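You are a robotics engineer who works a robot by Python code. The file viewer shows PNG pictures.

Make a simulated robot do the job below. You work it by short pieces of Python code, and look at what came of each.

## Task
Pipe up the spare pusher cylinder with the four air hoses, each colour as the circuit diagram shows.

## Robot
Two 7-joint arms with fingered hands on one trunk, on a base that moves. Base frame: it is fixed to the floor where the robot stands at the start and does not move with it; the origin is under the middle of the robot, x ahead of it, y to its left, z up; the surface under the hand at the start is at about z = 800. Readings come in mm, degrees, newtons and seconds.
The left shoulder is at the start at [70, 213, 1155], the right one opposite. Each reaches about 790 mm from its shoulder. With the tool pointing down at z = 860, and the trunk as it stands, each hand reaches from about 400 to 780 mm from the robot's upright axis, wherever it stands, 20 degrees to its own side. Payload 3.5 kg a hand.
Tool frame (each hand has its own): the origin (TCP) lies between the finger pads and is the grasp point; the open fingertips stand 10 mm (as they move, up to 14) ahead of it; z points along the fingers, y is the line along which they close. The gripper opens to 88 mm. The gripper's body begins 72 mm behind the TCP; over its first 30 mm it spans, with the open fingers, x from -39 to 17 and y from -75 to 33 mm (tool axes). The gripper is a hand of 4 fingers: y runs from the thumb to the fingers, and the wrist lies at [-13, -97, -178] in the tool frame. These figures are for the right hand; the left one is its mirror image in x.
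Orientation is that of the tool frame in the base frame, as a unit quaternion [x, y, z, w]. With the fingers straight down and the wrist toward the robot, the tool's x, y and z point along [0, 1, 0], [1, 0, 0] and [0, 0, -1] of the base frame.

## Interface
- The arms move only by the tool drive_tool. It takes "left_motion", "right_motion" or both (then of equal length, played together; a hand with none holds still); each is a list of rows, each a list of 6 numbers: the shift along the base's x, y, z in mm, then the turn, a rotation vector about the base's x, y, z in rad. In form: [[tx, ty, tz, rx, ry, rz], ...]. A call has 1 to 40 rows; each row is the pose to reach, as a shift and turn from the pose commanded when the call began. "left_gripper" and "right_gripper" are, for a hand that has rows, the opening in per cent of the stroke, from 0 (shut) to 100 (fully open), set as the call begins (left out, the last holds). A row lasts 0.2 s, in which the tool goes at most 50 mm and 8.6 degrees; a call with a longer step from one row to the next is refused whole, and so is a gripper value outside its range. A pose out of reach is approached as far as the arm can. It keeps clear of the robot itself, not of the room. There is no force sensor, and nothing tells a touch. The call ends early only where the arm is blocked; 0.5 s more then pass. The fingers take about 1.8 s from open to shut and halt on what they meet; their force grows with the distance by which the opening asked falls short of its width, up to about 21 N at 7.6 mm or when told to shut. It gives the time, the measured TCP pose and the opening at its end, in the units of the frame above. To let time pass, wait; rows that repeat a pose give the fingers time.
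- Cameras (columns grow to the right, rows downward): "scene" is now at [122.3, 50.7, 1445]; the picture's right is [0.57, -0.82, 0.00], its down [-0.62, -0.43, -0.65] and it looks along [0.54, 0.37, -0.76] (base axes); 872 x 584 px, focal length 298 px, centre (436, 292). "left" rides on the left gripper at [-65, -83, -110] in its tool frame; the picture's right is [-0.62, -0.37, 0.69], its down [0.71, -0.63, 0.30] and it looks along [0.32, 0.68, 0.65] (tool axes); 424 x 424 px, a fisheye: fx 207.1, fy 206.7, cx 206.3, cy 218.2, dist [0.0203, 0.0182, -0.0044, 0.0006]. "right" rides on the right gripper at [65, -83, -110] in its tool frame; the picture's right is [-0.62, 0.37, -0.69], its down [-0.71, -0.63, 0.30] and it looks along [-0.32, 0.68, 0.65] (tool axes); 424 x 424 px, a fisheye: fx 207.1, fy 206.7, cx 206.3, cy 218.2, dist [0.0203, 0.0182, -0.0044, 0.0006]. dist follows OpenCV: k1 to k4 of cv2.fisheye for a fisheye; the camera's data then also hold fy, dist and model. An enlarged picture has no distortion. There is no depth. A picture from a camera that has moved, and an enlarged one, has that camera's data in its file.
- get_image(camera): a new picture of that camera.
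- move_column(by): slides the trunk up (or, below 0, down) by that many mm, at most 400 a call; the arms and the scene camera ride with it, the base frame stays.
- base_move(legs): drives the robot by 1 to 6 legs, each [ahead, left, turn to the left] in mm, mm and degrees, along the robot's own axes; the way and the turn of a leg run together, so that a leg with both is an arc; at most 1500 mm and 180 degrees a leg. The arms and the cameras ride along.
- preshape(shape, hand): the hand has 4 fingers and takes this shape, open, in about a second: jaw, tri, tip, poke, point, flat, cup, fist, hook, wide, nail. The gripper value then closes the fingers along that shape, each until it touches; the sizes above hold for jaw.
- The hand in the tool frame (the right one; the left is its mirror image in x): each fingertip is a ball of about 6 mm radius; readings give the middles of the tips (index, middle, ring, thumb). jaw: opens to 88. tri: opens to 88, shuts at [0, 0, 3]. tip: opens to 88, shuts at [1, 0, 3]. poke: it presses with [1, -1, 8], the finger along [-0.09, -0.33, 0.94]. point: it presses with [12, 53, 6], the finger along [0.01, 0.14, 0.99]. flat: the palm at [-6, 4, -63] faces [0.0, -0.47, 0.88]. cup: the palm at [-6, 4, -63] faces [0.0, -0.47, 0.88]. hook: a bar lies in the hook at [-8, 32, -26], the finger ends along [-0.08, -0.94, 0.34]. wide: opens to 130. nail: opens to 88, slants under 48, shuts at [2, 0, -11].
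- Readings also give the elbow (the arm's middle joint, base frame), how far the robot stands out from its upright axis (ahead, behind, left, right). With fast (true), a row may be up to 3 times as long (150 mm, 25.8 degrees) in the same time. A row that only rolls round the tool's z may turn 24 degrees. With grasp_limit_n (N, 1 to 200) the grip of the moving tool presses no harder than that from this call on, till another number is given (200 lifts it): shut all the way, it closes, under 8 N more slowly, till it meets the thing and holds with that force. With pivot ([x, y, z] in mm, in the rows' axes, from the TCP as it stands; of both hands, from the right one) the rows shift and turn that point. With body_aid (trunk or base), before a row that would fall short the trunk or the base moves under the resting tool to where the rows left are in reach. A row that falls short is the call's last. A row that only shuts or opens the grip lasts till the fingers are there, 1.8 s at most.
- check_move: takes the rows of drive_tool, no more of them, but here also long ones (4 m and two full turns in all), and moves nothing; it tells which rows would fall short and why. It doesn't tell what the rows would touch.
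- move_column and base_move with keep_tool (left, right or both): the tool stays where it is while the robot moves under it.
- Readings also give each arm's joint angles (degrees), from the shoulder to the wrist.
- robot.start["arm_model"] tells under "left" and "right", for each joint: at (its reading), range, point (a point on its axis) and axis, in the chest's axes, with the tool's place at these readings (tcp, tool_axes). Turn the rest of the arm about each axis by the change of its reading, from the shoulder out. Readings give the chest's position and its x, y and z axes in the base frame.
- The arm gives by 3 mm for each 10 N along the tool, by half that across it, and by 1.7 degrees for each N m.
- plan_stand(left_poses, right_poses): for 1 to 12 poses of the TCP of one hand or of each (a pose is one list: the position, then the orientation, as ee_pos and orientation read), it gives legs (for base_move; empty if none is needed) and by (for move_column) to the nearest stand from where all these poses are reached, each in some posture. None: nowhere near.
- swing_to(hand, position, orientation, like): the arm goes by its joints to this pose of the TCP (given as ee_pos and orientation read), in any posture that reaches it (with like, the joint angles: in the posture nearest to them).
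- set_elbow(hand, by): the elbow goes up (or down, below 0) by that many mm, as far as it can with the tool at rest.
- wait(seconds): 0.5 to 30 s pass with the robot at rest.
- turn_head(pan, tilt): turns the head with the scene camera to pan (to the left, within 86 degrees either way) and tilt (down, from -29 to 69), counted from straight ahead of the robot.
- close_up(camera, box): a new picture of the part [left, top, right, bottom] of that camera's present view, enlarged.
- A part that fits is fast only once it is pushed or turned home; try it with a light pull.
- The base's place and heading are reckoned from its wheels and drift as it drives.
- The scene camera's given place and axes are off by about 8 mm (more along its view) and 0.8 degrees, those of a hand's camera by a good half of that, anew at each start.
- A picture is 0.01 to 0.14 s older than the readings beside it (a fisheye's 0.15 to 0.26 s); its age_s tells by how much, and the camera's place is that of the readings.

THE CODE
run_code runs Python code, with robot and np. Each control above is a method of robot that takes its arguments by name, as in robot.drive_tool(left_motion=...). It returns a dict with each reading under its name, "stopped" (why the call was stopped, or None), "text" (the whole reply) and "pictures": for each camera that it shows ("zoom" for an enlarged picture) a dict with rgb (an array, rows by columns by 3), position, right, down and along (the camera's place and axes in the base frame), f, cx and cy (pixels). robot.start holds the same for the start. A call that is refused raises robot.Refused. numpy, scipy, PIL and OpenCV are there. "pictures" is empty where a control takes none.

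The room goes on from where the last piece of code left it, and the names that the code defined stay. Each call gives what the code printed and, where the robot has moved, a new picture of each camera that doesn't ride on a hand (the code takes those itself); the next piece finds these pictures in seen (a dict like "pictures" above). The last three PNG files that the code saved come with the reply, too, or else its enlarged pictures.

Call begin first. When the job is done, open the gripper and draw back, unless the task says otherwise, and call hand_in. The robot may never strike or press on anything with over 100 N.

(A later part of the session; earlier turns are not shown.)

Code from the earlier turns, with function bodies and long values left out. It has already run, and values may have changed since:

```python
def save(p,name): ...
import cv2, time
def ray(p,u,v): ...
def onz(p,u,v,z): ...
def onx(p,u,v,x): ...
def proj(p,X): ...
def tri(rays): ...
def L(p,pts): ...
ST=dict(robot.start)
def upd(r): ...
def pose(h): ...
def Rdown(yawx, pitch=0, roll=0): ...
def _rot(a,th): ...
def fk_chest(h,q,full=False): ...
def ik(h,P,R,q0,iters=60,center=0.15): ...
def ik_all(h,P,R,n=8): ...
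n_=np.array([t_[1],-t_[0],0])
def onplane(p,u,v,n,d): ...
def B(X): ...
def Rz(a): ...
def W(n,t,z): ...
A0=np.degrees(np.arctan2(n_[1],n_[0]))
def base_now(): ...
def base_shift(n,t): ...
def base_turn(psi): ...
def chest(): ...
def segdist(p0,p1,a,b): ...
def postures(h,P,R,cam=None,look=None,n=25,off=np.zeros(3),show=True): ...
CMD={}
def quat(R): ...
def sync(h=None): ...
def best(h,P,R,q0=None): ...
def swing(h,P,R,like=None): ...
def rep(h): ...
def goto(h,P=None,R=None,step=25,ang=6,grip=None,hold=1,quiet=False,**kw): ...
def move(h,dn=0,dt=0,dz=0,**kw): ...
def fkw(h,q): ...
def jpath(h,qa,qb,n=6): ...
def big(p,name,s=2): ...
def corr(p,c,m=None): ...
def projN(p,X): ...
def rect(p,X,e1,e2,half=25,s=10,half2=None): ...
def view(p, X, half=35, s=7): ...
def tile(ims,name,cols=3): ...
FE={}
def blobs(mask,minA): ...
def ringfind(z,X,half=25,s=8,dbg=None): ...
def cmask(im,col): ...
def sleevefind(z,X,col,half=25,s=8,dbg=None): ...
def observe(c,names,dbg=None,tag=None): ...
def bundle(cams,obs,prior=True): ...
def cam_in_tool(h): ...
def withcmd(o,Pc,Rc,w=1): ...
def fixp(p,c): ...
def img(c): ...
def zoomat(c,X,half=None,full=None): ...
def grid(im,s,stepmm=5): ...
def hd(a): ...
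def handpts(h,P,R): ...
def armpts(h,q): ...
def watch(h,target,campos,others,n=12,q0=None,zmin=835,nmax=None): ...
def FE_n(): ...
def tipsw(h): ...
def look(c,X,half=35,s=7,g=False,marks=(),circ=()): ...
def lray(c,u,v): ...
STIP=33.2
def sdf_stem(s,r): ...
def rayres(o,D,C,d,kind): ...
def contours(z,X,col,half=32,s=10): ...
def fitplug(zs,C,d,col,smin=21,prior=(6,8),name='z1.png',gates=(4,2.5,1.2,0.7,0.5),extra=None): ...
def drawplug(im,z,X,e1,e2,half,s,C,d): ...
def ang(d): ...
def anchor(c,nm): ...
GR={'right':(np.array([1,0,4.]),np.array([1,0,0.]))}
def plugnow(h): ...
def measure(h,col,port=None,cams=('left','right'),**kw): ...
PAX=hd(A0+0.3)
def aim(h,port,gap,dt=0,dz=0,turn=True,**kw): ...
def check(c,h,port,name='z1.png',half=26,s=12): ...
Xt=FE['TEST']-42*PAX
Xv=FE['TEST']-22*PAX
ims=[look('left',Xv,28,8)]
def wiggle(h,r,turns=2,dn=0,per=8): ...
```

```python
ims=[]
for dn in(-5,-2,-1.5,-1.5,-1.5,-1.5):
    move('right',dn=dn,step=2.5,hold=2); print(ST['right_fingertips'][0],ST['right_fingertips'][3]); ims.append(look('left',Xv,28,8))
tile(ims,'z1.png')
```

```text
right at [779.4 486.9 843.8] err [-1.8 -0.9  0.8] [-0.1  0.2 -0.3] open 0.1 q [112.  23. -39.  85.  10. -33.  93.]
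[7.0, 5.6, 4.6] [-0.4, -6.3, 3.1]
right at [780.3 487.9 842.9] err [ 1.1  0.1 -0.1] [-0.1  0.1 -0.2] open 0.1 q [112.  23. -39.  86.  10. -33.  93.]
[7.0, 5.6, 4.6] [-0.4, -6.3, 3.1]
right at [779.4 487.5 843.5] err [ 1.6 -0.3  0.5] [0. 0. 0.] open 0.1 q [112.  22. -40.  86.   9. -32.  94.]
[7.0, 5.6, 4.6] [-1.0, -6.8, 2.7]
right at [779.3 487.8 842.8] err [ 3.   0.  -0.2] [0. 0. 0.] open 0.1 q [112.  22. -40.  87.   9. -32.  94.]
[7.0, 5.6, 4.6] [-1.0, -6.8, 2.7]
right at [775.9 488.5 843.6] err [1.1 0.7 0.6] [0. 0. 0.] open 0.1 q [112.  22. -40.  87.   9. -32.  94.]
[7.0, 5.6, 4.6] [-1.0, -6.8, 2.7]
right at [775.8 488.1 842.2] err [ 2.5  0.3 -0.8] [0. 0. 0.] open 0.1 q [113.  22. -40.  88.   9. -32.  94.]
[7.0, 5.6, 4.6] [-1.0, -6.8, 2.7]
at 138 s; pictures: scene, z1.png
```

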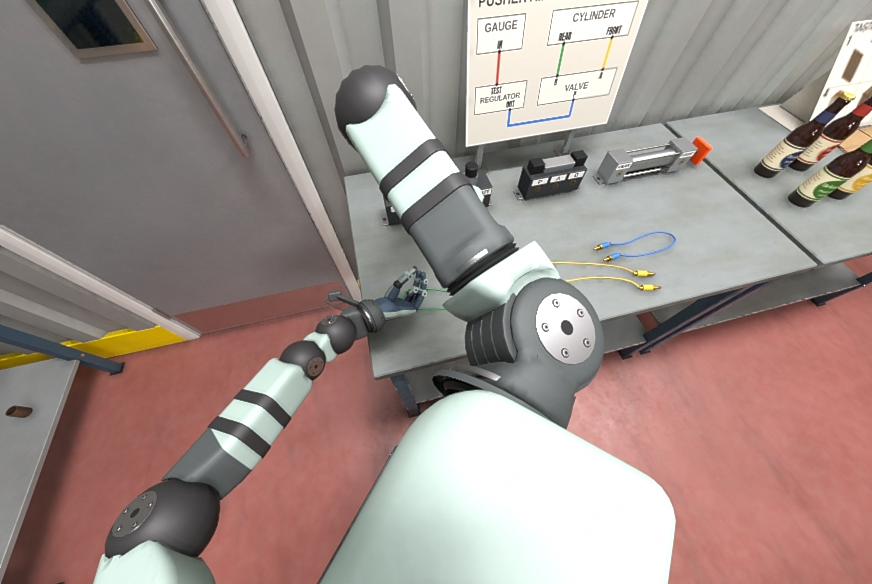

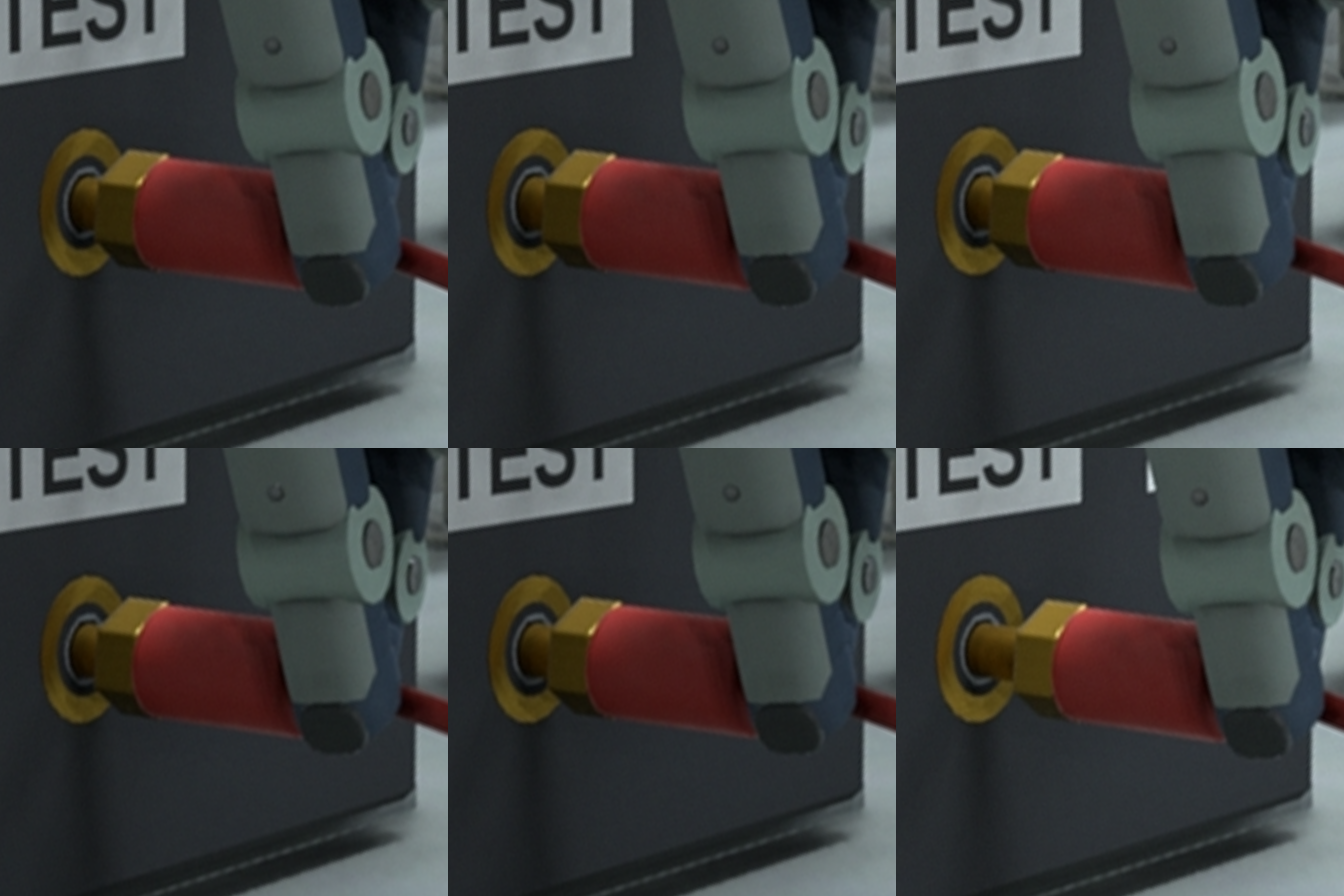

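```python
def depth_side(c,port,col,s=10):
    X=FE[port]-15*PAX; z=zoomat(c,X,32); im,e1,e2=view(z,X,30,s)
    hsv=cv2.cvtColor(cv2.GaussianBlur(im,(0,0),1),cv2.COLOR_RGB2HSV).astype(int)
    sg=np.sign(-PAX@e1)
    br=(hsv[...,0]>12)&(hsv[...,0]<36)&(hsv[...,1]>110)&(hsv[...,2]>25); m=cmask(im,col)&(hsv[...,1]>110)
    m=cv2.morphologyEx(m.astype(np.uint8),cv2.MORPH_OPEN,np.ones((15,15),np.uint8))>0
    if sg<0: br=br[:,::-1]; m=m[:,::-1]
    a=np.sort(np.argwhere(br[150:450])[:,1])[60]; b=np.sort(np.argwhere(m[150:450])[:,1])[60]
    return (b-a)/s/abs(PAX@e1)
log=[]
def step_log(dn):
    move('right',dn=dn,hold=2,quiet=True)
    v=depth_side('left','TEST','r'); c=B(CMD['right'][0])[0]; m=B(pose('right')[0])[0]
    log.append((c,m,v)); print('cmd %.1f meas %.1f plug %.2f  cmd+plug %.2f'%(c,m,v,c+v))
step_log(0)
for k in range(2): step_log(-1)
for k in range(16): step_log(1)
```

```text
cmd 773.3 meas 775.8 plug 17.89  cmd+plug 791.17
cmd 772.3 meas 774.0 plug 20.82  cmd+plug 793.09
cmd 771.3 meas 770.6 plug 21.91  cmd+plug 793.19
cmd 772.3 meas 772.2 plug 22.40  cmd+plug 794.68
cmd 773.3 meas 772.9 plug 21.30  cmd+plug 794.58
cmd 774.3 meas 774.9 plug 20.33  cmd+plug 794.61
cmd 775.3 meas 774.2 plug 19.72  cmd+plug 795.00
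cmd 776.3 meas 776.9 plug 19.72  cmd+plug 796.00
cmd 777.3 meas 776.5 plug 18.99  cmd+plug 796.27
cmd 778.3 meas 778.0 plug 17.65  cmd+plug 795.93
cmd 779.3 meas 779.6 plug 16.43  cmd+plug 795.71
cmd 780.3 meas 779.4 plug 15.70  cmd+plug 795.98
cmd 781.3 meas 779.6 plug 15.34  cmd+plug 796.62
cmd 782.3 meas 780.0 plug 15.10  cmd+plug 797.38
cmd 783.3 meas 780.4 plug 14.73  cmd+plug 798.01
cmd 784.3 meas 780.9 plug 14.36  cmd+plug 798.64
cmd 785.3 meas 781.3 plug 14.12  cmd+plug 799.40
cmd 786.3 meas 781.5 plug 14.00  cmd+plug 800.28
cmd 787.3 meas 781.8 plug 14.00  cmd+plug 801.28
at 152 s; pictures: scene, 349_zoom.png, 352_zoom.png, 355_zoom.png
```

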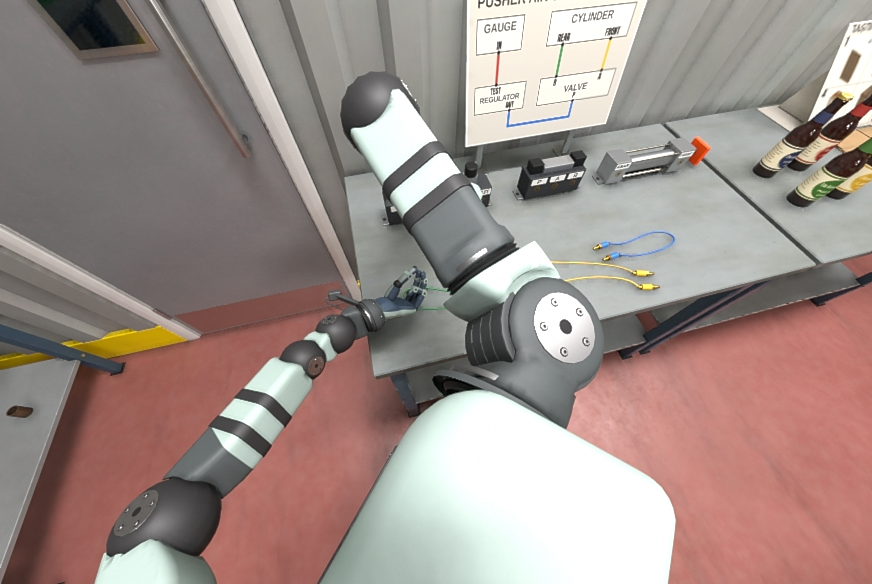

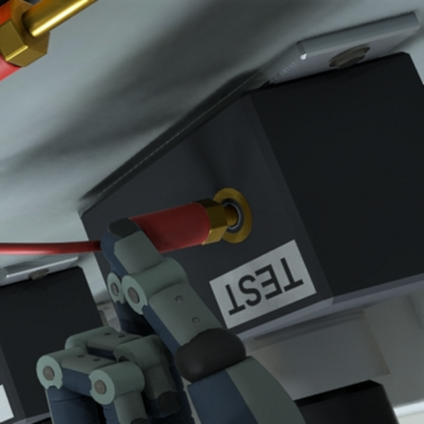

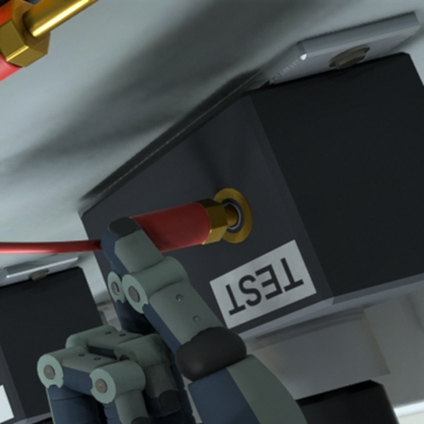

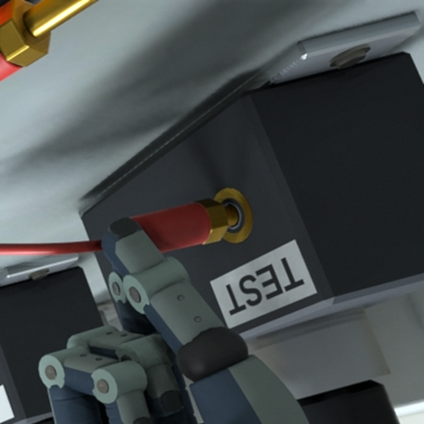

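```python
wiggle('right',1.2,dn=3); print(depth_side('left','TEST','r'))
a=look('left',Xv,28,8)
move('right',dn=-9,step=3,hold=2); print(depth_side('left','TEST','r'))
goto('right',grip=28,hold=5); print(depth_side('left','TEST','r'))
move('right',dn=-35,dz=35,step=12,hold=3); print(depth_side('left','TEST','r'))
tile([a,look('left',Xv,28,8),look('right',Xv,28,8)],'z1.png')
big(img('right'),'z0.png')
```

```text
right at [783.4 486.6 843. ] err [-6.9 -1.2 -0. ] [-0.2  0.8 -0.7] open 0.1 q [111.  24. -40.  83.   9. -35.  93.]
14.000962223992316
right at [782.7 487.8 844.4] err [1.4 0.  1.4] [-0.   0.1 -0.2] open 0.1 q [112.  23. -40.  85.   9. -33.  93.]
13.875482992852639
right at [782.3 488.  844.1] err [1.  0.2 1.1] [-0.1  0.2  0. ] open 24.7 q [112.  23. -40.  85.   9. -33.  93.]
13.267559832865187
right at [748.2 487.1 877. ] err [ 1.9 -0.7 -1. ] [-0.1  0.2  0. ] open 24.7 q [120.  18. -43.  98.  10. -29.  92.]
13.267235879806131
at 161 s; pictures: scene, z1.png, z0.png
```

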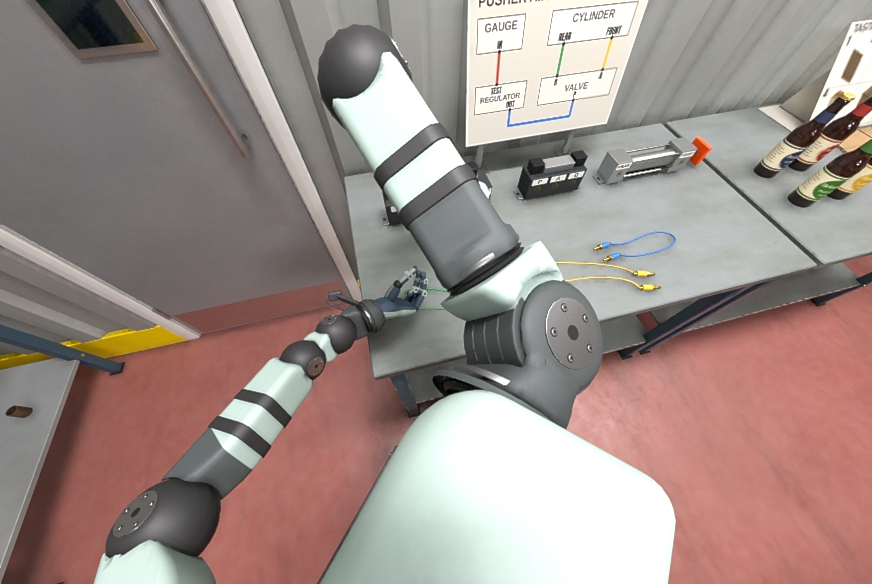

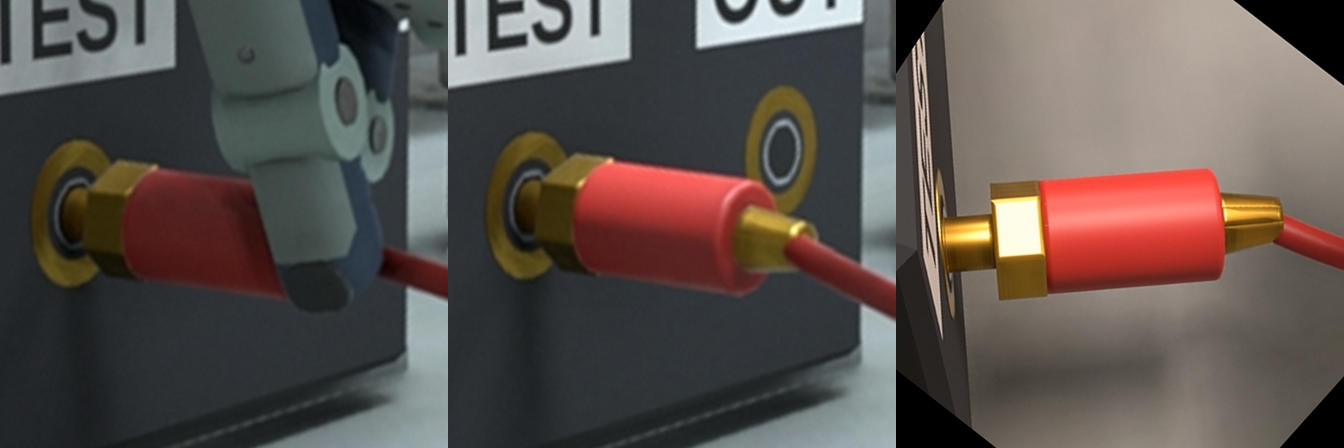

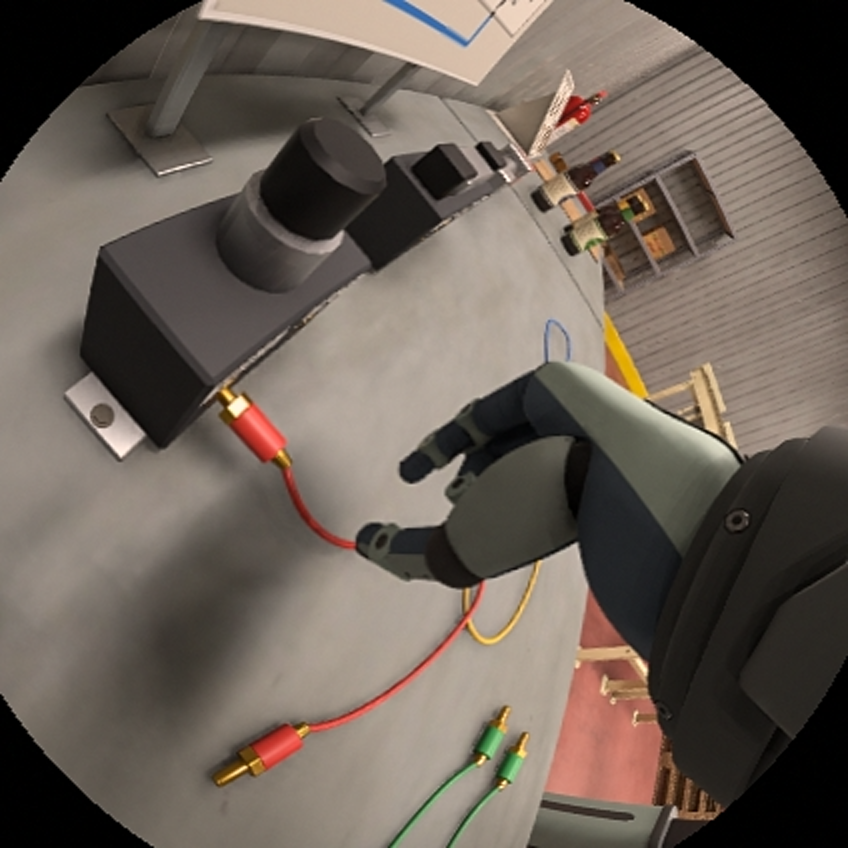

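```python
move('right',dz=15,hold=0)
upd(robot.preshape(shape='tri',hand='right'))
goto('right',FE['r1']+[0,0,45],Rdown(66),grip=30,grasp_limit_n=200,hold=4)
C,d=fitplug([zoomat(c,FE['r1']+12*hd(66),35) for c in('left','right')],FE['r1']-[0,0,2],hd(66),'r'); print(B(C),ang(d))
Cr1,dr1=C,d
```

```text
right at [746.8 488.  892.5] err [ 0.6  0.2 -0.5] [-0.1  0.1  0. ] open 24.7 q [123.  17. -44.  99.  10. -30.  90.]
right at [700.8 587.5 855.6] err [-0.2  1.6  0.5] [ 0.2  0.1 -0.1] open 23.8 q [121.   4. -39. 125.   0.  19.  60.]
[699.17 586.21 809.02] (np.float64(57.1), np.float64(0.6))
at 166 s; pictures: scene, z1.png
```

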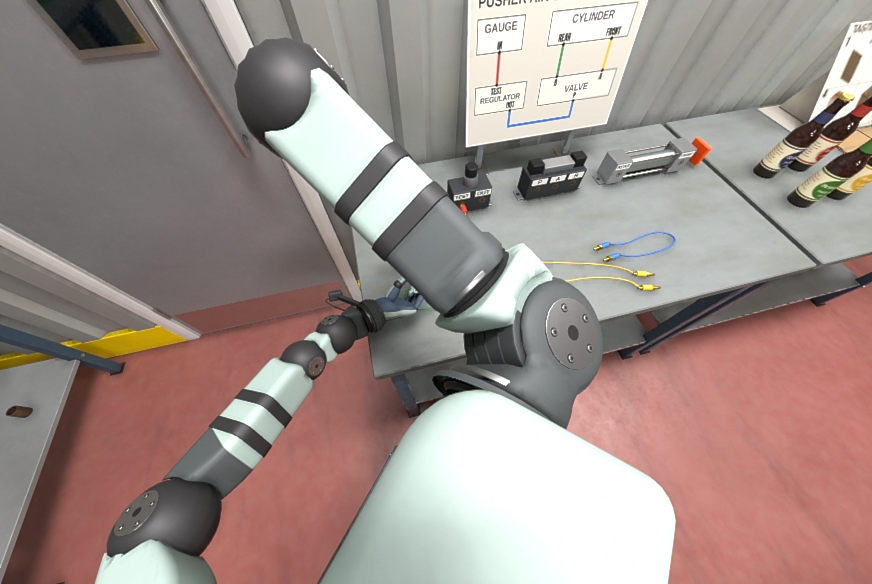

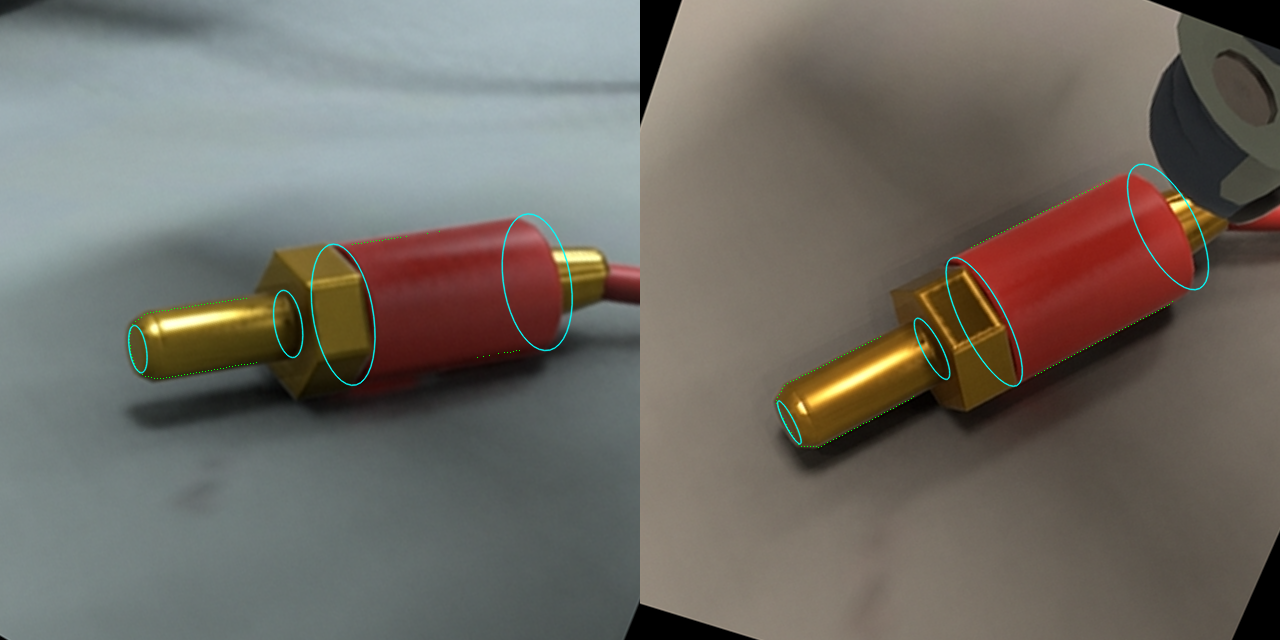

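```python
def hdg(d): return np.degrees(np.arctan2(d[1],d[0]))
Pg=Cr1-0.3*dr1; Rg=Rdown(hdg(dr1))
goto('right',np.r_[Pg[:2],825],Rg,step=12,hold=0)
for z in(812,810,808.5):
    goto('right',np.r_[Pg[:2],z],step=6,hold=2); print(ST['right_fingertips'])
a=[look('left',Cr1,30,8),look('right',Cr1,30,8)]
tile(a,'z1.png')
```

```text
right at [700.1 585.7 825. ] err [ 1.1 -0.3  0. ] [ 0.1 -0.1  0.1] open 23.8 q [114.   4. -37. 123.   1.  23.  63.]
right at [699.8 585.6 812. ] err [ 0.8 -0.3  0. ] [ 0.1 -0.1  0.1] open 23.8 q [112.   5. -36. 121.   2.  24.  65.]
[[6.3, 18.4, 2.6], [-7.3, 19.4, 3.2], [-21.5, -5.9, -47.6], [-1.0, -19.7, 2.4]]
right at [700.3 584.4 809.9] err [ 1.3 -1.5 -0.1] [ 0.1 -0.1  0.1] open 23.8 q [112.   5. -36. 121.   2.  24.  65.]
[[6.3, 18.4, 2.6], [-7.3, 19.4, 3.2], [-21.5, -5.9, -47.6], [-1.0, -19.7, 2.4]]
right at [700.  585.8 810.4] err [ 1.  -0.2  1.9] [-0.1 -0.2  0.1] open 28.0 q [111.   5. -36. 121.   2.  24.  65.]
[[6.3, 18.4, 2.6], [-7.9, 18.5, 2.7], [-21.5, -5.9, -47.6], [1.6, -20.5, 2.4]]
at 170 s; pictures: scene, z1.png
```

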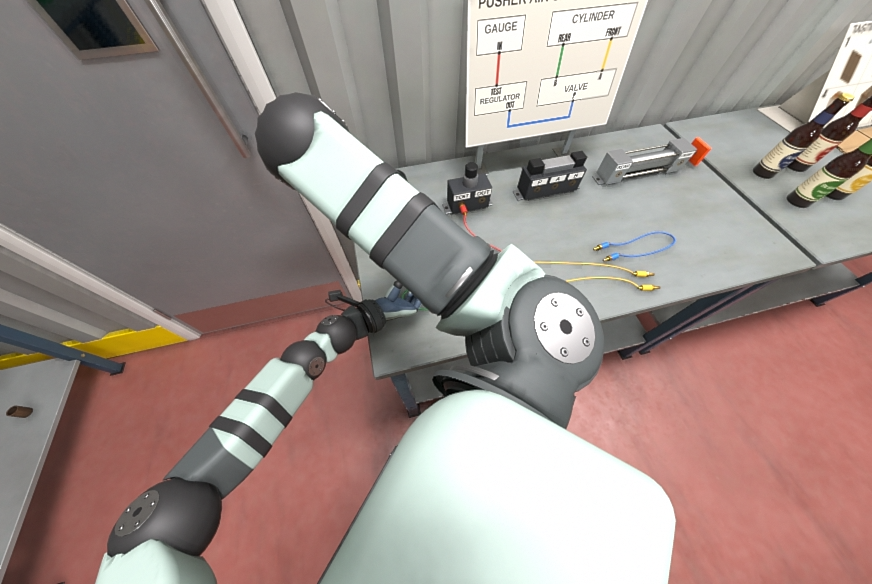

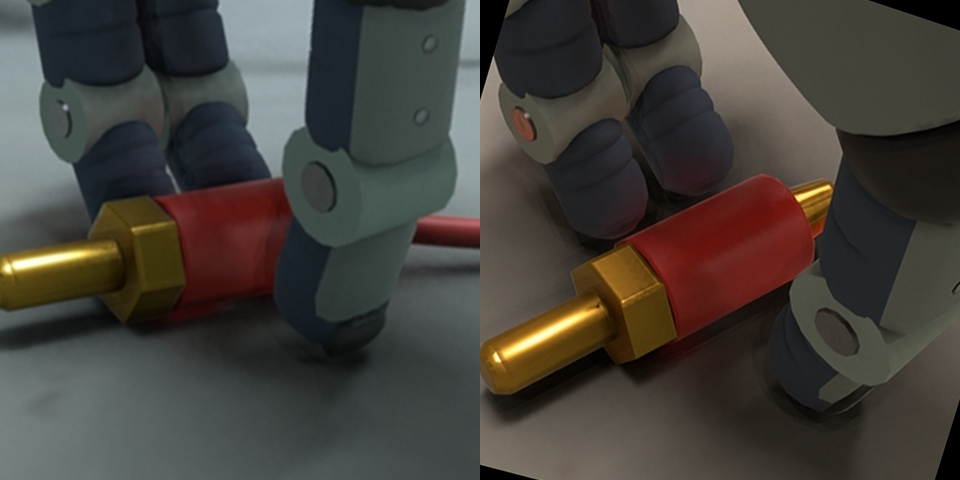

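```python
goto('right',np.r_[Pg[:2],809.5],grip=0,hold=8); print(ST['right_fingertips'])
move('right',dz=33,step=6,hold=3); print(ST['right_fingertips'])
GR['right']=(np.array([0.5,0,2.]),np.array([1,0,0.]))
C,d=measure('right','r')
oth=[];qr=ST['right_joint angles']
for Pq,Rq in(CMD['right'],(FE['IN']-18*n_,Rdown(A0)),(FE['IN']-100*n_,Rdown(A0))):
    q,e,m=best('right',Pq,Rq,qr); print(q.round(),e,m); oth+=armpts('right',q)
qs=watch('left',FE['IN']-25*n_,W(660,900,890),oth,n=3,q0=np.array(ST['left_joint angles']))
```

```text
right at [699.2 586.8 811.5] err [0.2 0.9 2. ] [ 0.1 -0.1  0.1] open 4.2 q [112.   5. -36. 121.   2.  24.  65.]
[[2.8, 8.8, 4.1], [-12.7, 6.2, 3.3], [-21.2, -5.9, -53.4], [0.9, -11.3, 3.1]]
right at [698.7 585.4 842.6] err [-0.3 -0.5  0.1] [0.  0.  0.1] open 2.5 q [118.   4. -38. 124.   0.  22.  61.]
[[8.0, 9.2, 4.0], [-8.0, 6.1, 3.3], [-21.7, -2.7, -54.8], [2.7, -12.6, 2.2]]
in hand [ 4.59 -3.71  0.35] [ 1.   -0.03  0.02] dir (np.float64(58.7), np.float64(-1.0)) tip-port None
[128.  20. -25. 124.  21.  22.  54.] 2.898457019905882e-13 19.906543688734857
[105.  13. -23.  66.  24. -53.  97.] 3.683874580478835e-13 35.50889029675034
[116.  12. -12.  91.  35. -38. 100.] 1.797546735911271e-13 35.386156971972994
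1.9 [ 67. -11.  80.  54.   9. -34.  95.] cam [611. 920. 901.] tcp [635. 770. 906.] elbow [ 253. 1019. 1039.] dir [ 0.43 -0.12  0.9 ]
10.2 [  70.  -11.   80.   45.  -11.  -16. -119.] cam [557. 896. 912.] tcp [709. 884. 920.] elbow [ 258. 1021. 1053.] dir [ 0.53 -0.32  0.79]
27.7 [  55.  -23. -135.    8.   77.   72.  -27.] cam [ 585. 1017.  939.] tcp [579. 867. 913.] elbow [ 250.  997. 1015.] dir [ 0.46 -0.17  0.87]
at 174 s; pictures: scene, z1.png
```

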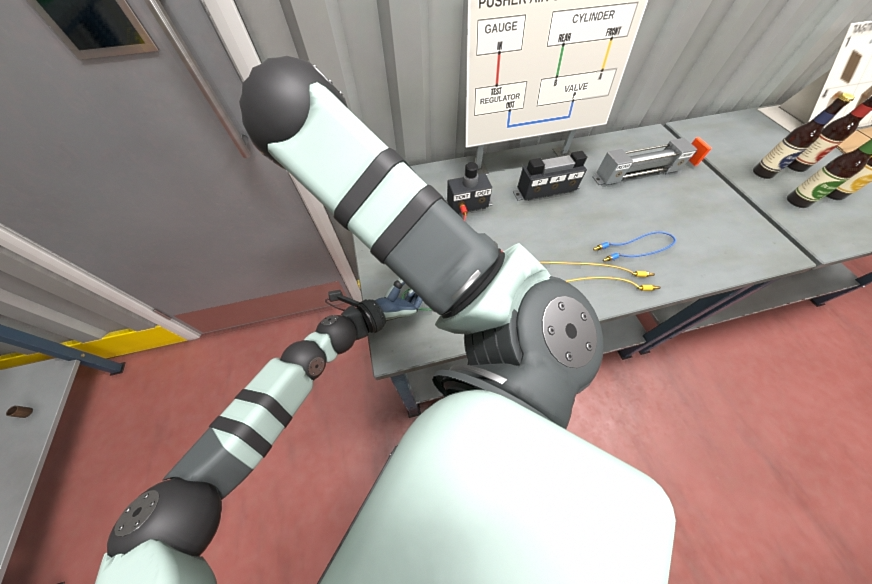

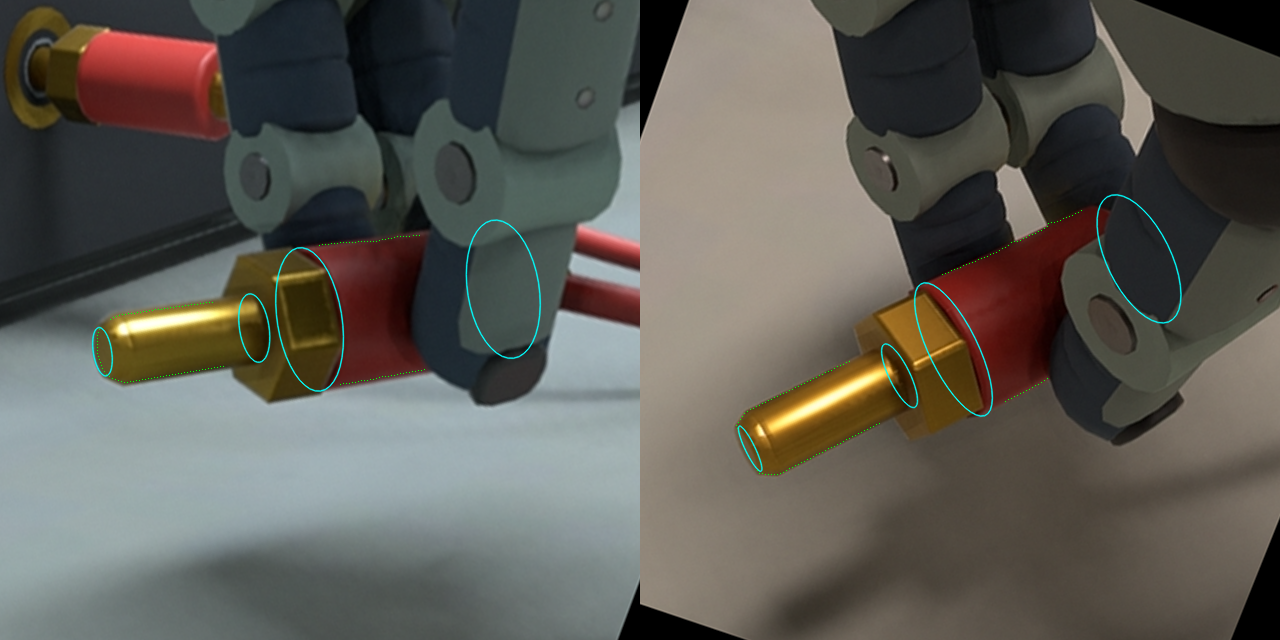

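```python
PL,RL,_=fkw('left',qs[0]); goto('left',PL,RL,step=20,hold=3)
aim('right','IN',70,step=15,ang=5,hold=3)
dbg=[]; Yr=ringfind(zoomat('right',FE['IN'],30),FE['IN'],dbg=dbg); print(B(FE['IN']),None if Yr is None else B(Yr))
anchor('left','IN')
C,d=measure('right','r','IN'); print(ST['right_fingertips']); tile(dbg,'z0.png')
```

```text
left at [635.2 769.6 905.2] err [ 0.4 -0.3 -1. ] [-0.  -0.   0.1] open 6.1 q [ 66. -11.  81.  54.  11. -34.  94.]
right at [716.2 647.4 840.4] err [-0.4  1.5 -0.4] [-0.   0.4  0. ] open 3.0 q [116.   2. -26. 100.  15. -32. 105.]
[823.32 656.31 840.38] [823.32 654.16 836.35]
anchor left IN [-0.   -2.81  0.33]
in hand [ 4.69 -2.51  1.74] [ 1.   -0.03  0.04] dir (np.float64(10.0), np.float64(-1.3)) tip-port [-69.72  -1.5   -2.04]
[[8.5, 9.4, 4.7], [-8.0, 6.1, 3.3], [-21.7, -2.7, -54.8], [2.7, -12.6, 2.2]]
at 178 s; pictures: scene, z1.png, z0.png
```

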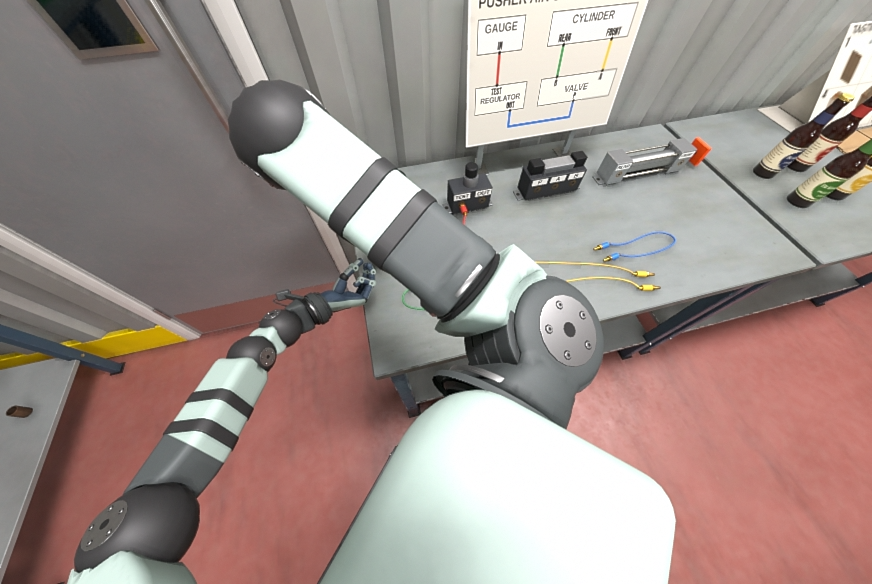

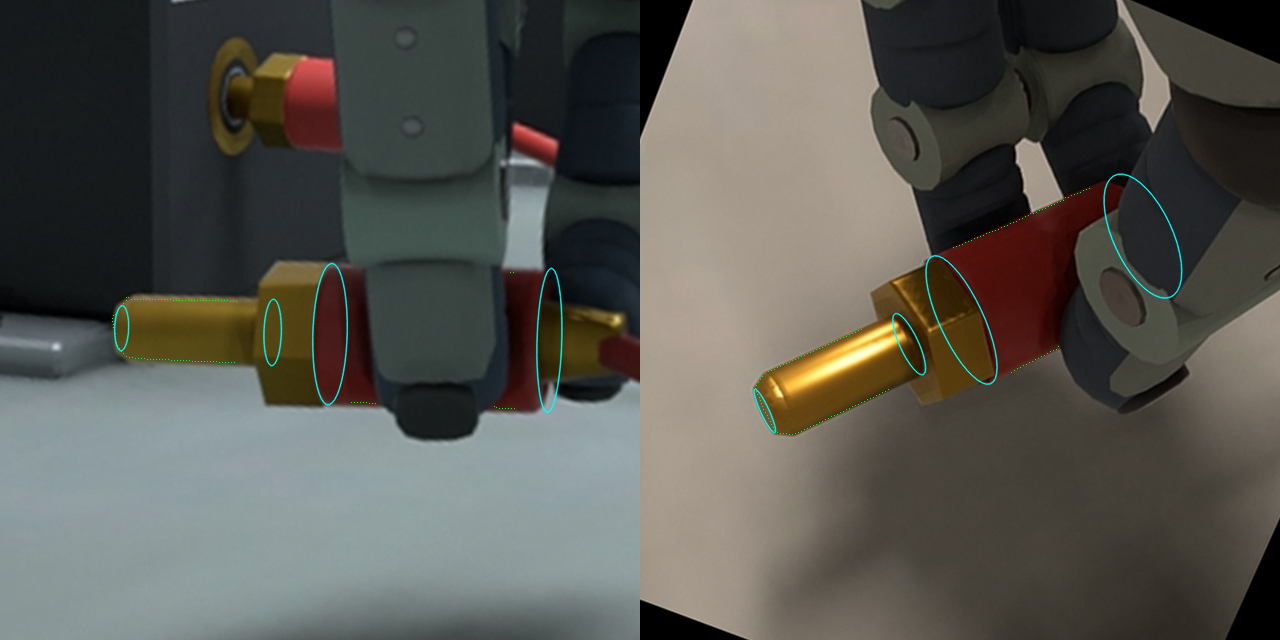

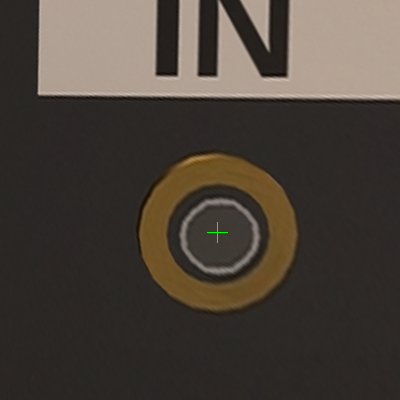

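```python
def rot_to(a,b):
    w=np.cross(a,b); s=np.linalg.norm(w)
    return np.eye(3) if s<1e-9 else cv2.Rodrigues(w/s*np.arctan2(s,a@b))[0]
def aim(h,port,gap,dt=0,dz=0,turn=True,**kw):
    P,R=CMD[h]; c,dl=GR[h]
    if turn: R=rot_to(R@dl,PAX)@R
    tip=FE[port]-gap*PAX+W(0,dt,dz)
    return goto(h,tip-R@(c+STIP*dl),R,**kw)
def refine_port(h,port):
    z=zoomat(h,FE[port],30); Y=ringfind(z,FE[port])
    if Y is None: print('no ring in own camera'); return
    o=z['position']; X=o+(Y-o)*(FE[port][2]-o[2])/(Y[2]-o[2]); print('port',B(FE[port]),'->',B(X)); FE[port]=X
aim('right','IN',70,hold=3); refine_port('right','IN')
aim('right','IN',24,step=12,hold=3)
anchor('left','IN'); C,d=measure('right','r','IN',name='z0.png')
aim('right','IN',3,step=6,hold=3); _=check('left','right','IN')
```

```text
right at [716.5 653.4 841.5] err [ 1.2 -0.  -0.5] [-0.2  0.1  0.3] open 3.0 q [116.   4. -24.  96.  17. -38. 112.]
port [823.32 656.31 840.38] -> [822.16 657.05 840.38]
right at [760.3 654.4 842.3] err [0.2 0.1 0.3] [-0.2  0.1  0.3] open 3.0 q [111.   6. -26.  84.  17. -45. 108.]
anchor left IN [-0.    0.73  0.45]
in hand [ 4.45 -2.2   1.93] [ 1.   -0.03  0.04] dir (np.float64(0.1), np.float64(-0.3)) tip-port [-24.24  -0.53  -0.38]
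right at [781.6 654.9 842.6] err [0.3 0.2 0.5] [-0.3  0.  -0. ] open 3.0 q [109.   8. -27.  78.  16. -48. 107.]
at 183 s; pictures: scene, z0.png, z1.png
```

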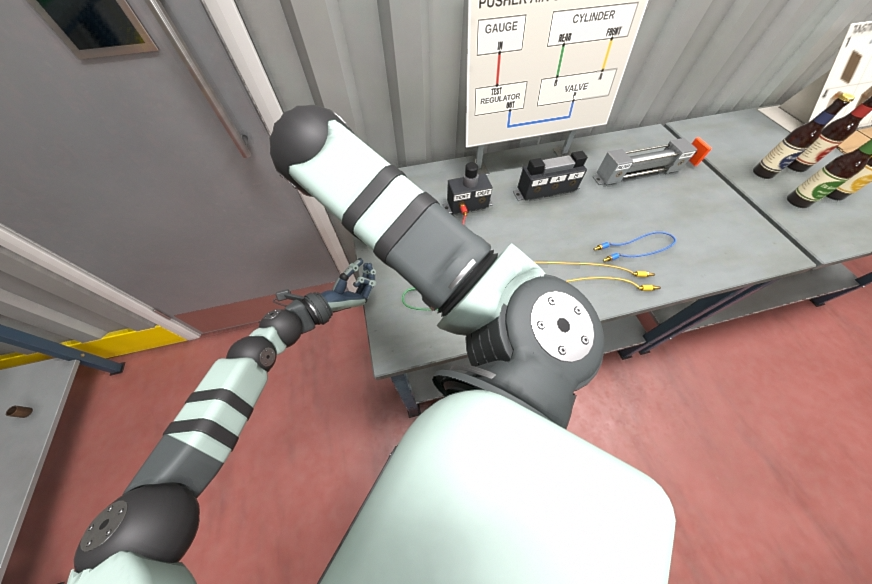

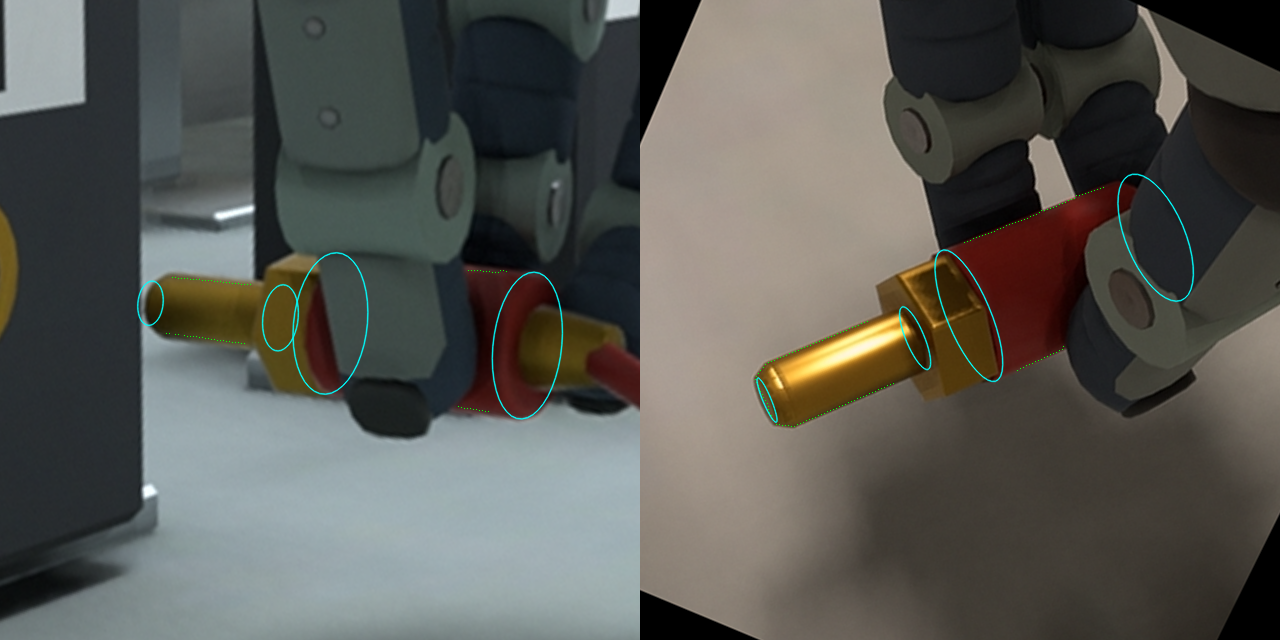

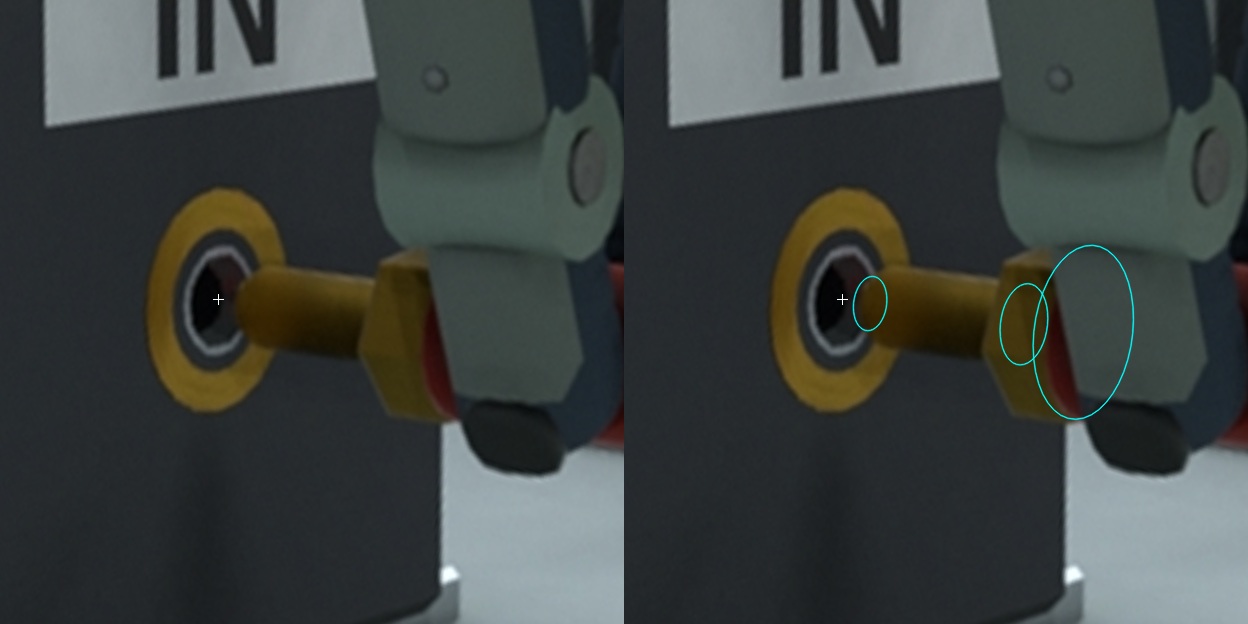

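```python
def push(h,c,port,gaps,dt=0,dz=0,name='z1.png',maxlag=6.5):
    ims=[]
    for g in gaps:
        aim(h,port,g,dt=dt,dz=dz,turn=False,step=1.5,hold=2,quiet=True)
        e=B(pose(h)[0]-CMD[h][0]); T=ST[h+'_fingertips']; print(g,'lag',e.round(1),T[0],T[1],T[3])
        ims.append(look(c,FE[port]-14*PAX,22,9))
        if e[0]<-maxlag: break
    tile(ims,name,3)
push('right','left','IN',[-2,-6,-9,-12,-15,-18],dt=0.3,dz=0.1)
```

```text
-2 lag [-0.9 -0.2 -1.1] [8.5, 9.4, 4.7] [-8.0, 6.1, 3.3] [2.7, -12.6, 2.2]
-6 lag [-2.9 -1.6 -0.4] [9.8, 8.6, 3.3] [-5.1, 6.8, 3.0] [3.5, -12.8, 2.2]
-9 lag [-3.1 -1.2  0.3] [9.8, 8.6, 3.3] [-5.1, 6.8, 3.0] [3.5, -12.8, 2.2]
-12 lag [-5.4 -1.7  0.9] [9.8, 8.6, 3.3] [-5.1, 6.8, 3.0] [2.5, -12.3, 3.3]
-15 lag [-6.  -1.7  0.5] [9.8, 8.6, 3.3] [-6.3, 6.3, 2.8] [2.5, -12.3, 3.3]
-18 lag [-8.5 -1.9  0.5] [9.8, 8.6, 3.3] [-6.3, 6.3, 2.8] [2.5, -12.3, 3.3]
at 189 s; pictures: scene, z1.png
```

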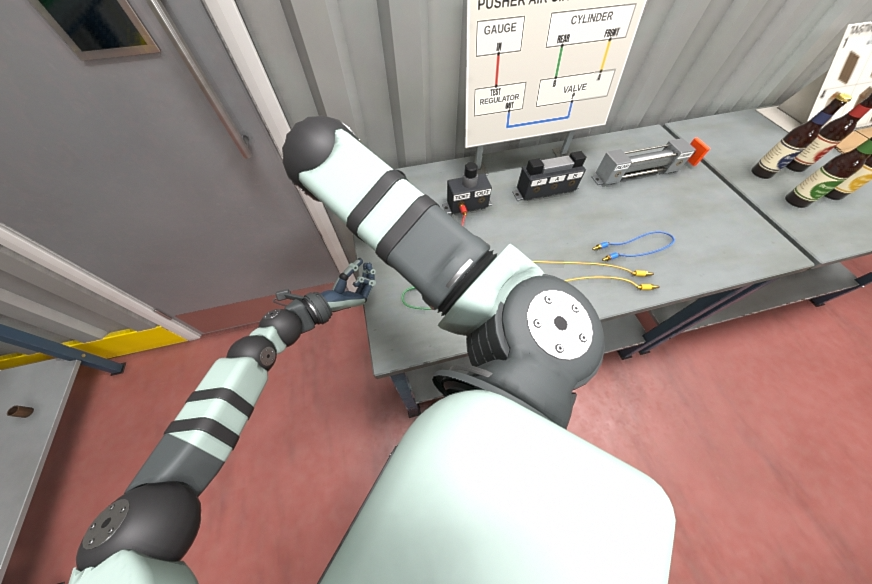

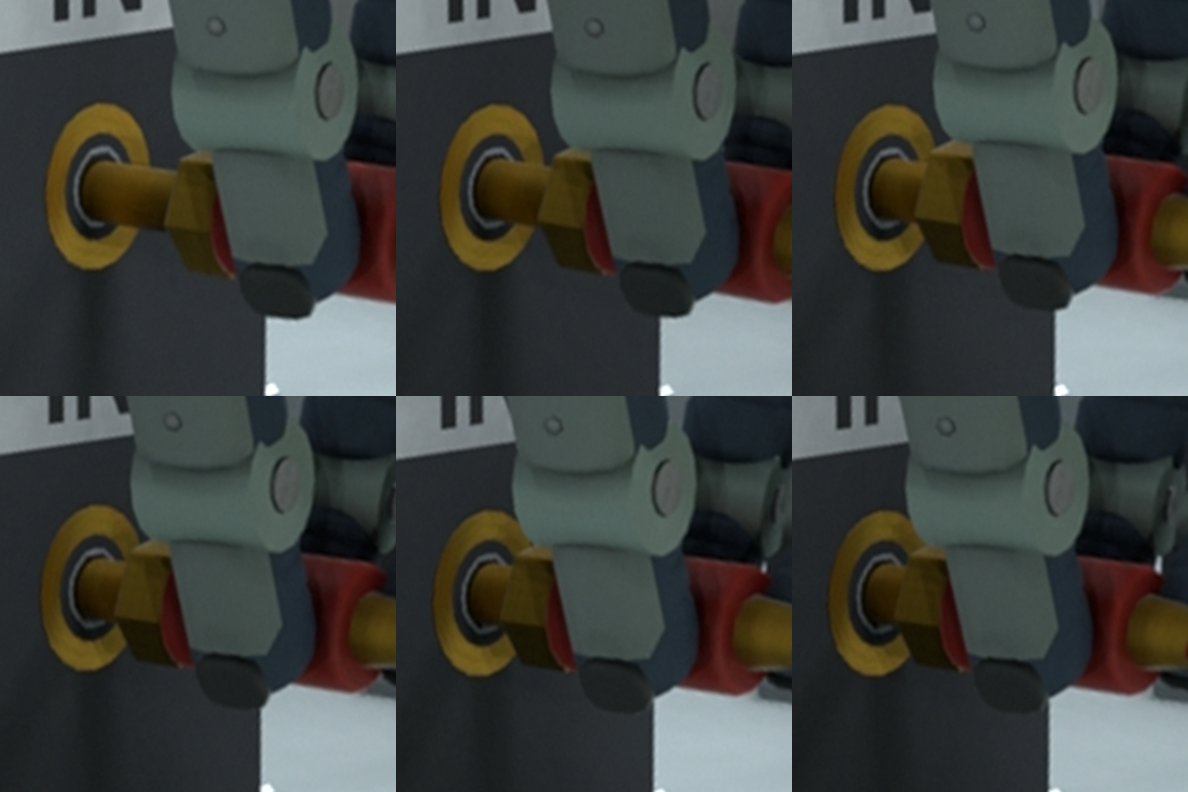

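```python
move('right',dn=-1.5,dt=2,step=1,hold=1); a=look('left',FE['IN']-14*PAX,22,9)
wiggle('right',1.5); b=look('left',FE['IN']-14*PAX,22,9)
e=B(pose('right')[0]-CMD['right'][0])
move('right',dn=e[0],dt=-1.5,step=3,hold=1); c=look('left',FE['IN']-14*PAX,22,9)
goto('right',grip=30,hold=5); d_=look('left',FE['IN']-14*PAX,22,9)
move('right',dn=-10,dz=30,step=10,hold=0,quiet=True)
goto('right',FE['IN']+W(-72,-50,35),Rdown(A0),step=15,hold=3)
def topview(c,port,half=26,s=12):
    X=FE[port]-16*PAX; z=zoomat(c,X,half*1.1); d=X-z['position']; d-=PAX*(d@PAX); d/=np.linalg.norm(d); e2=np.cross(d,-PAX)
    return rect(z,X,-PAX,e2,half,s,14)
tile([a,b,c,d_],'z1.png',4)
t1=topview('right','IN')
goto('right',FE['TEST']+W(-72,-50,35),step=25,hold=3); t2=topview('right','TEST')
tile([grid(t1,12),grid(t2,12)],'z0.png',1)
```

```text
right at [793.9 653.8 842.5] err [-7.  -3.4  0.3] [-0.6  0.8 -0.4] open 1.1 q [106.  10. -28.  71.  16. -52. 106.]
right at [796.2 655.5 841.5] err [-4.7 -1.7 -0.7] [-0.6  0.5 -0.2] open 1.1 q [106.  10. -28.  71.  16. -52. 106.]
right at [795.7 655.3 841.4] err [-0.4 -0.4 -0.8] [-0.3  0.2 -0.2] open 1.0 q [106.   9. -28.  72.  17. -51. 106.]
right at [796.6 655.8 841.2] err [ 0.4  0.1 -1. ] [-0.3  0.   0.1] open 27.0 q [107.   9. -28.  72.  17. -50. 106.]
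right at [751.2 606.8 875.6] err [ 1.  -0.2  0.2] [ 0.  -0.1 -0.2] open 27.0 q [119.   8. -32.  93.  14. -40. 102.]
right at [750.7 438.1 876.4] err [1.4 0.8 1.4] [0.  0.  0.1] open 27.0 q [120.  24. -48.  96.   8. -26.  88.]
at 202 s; pictures: scene, z1.png, z0.png
```

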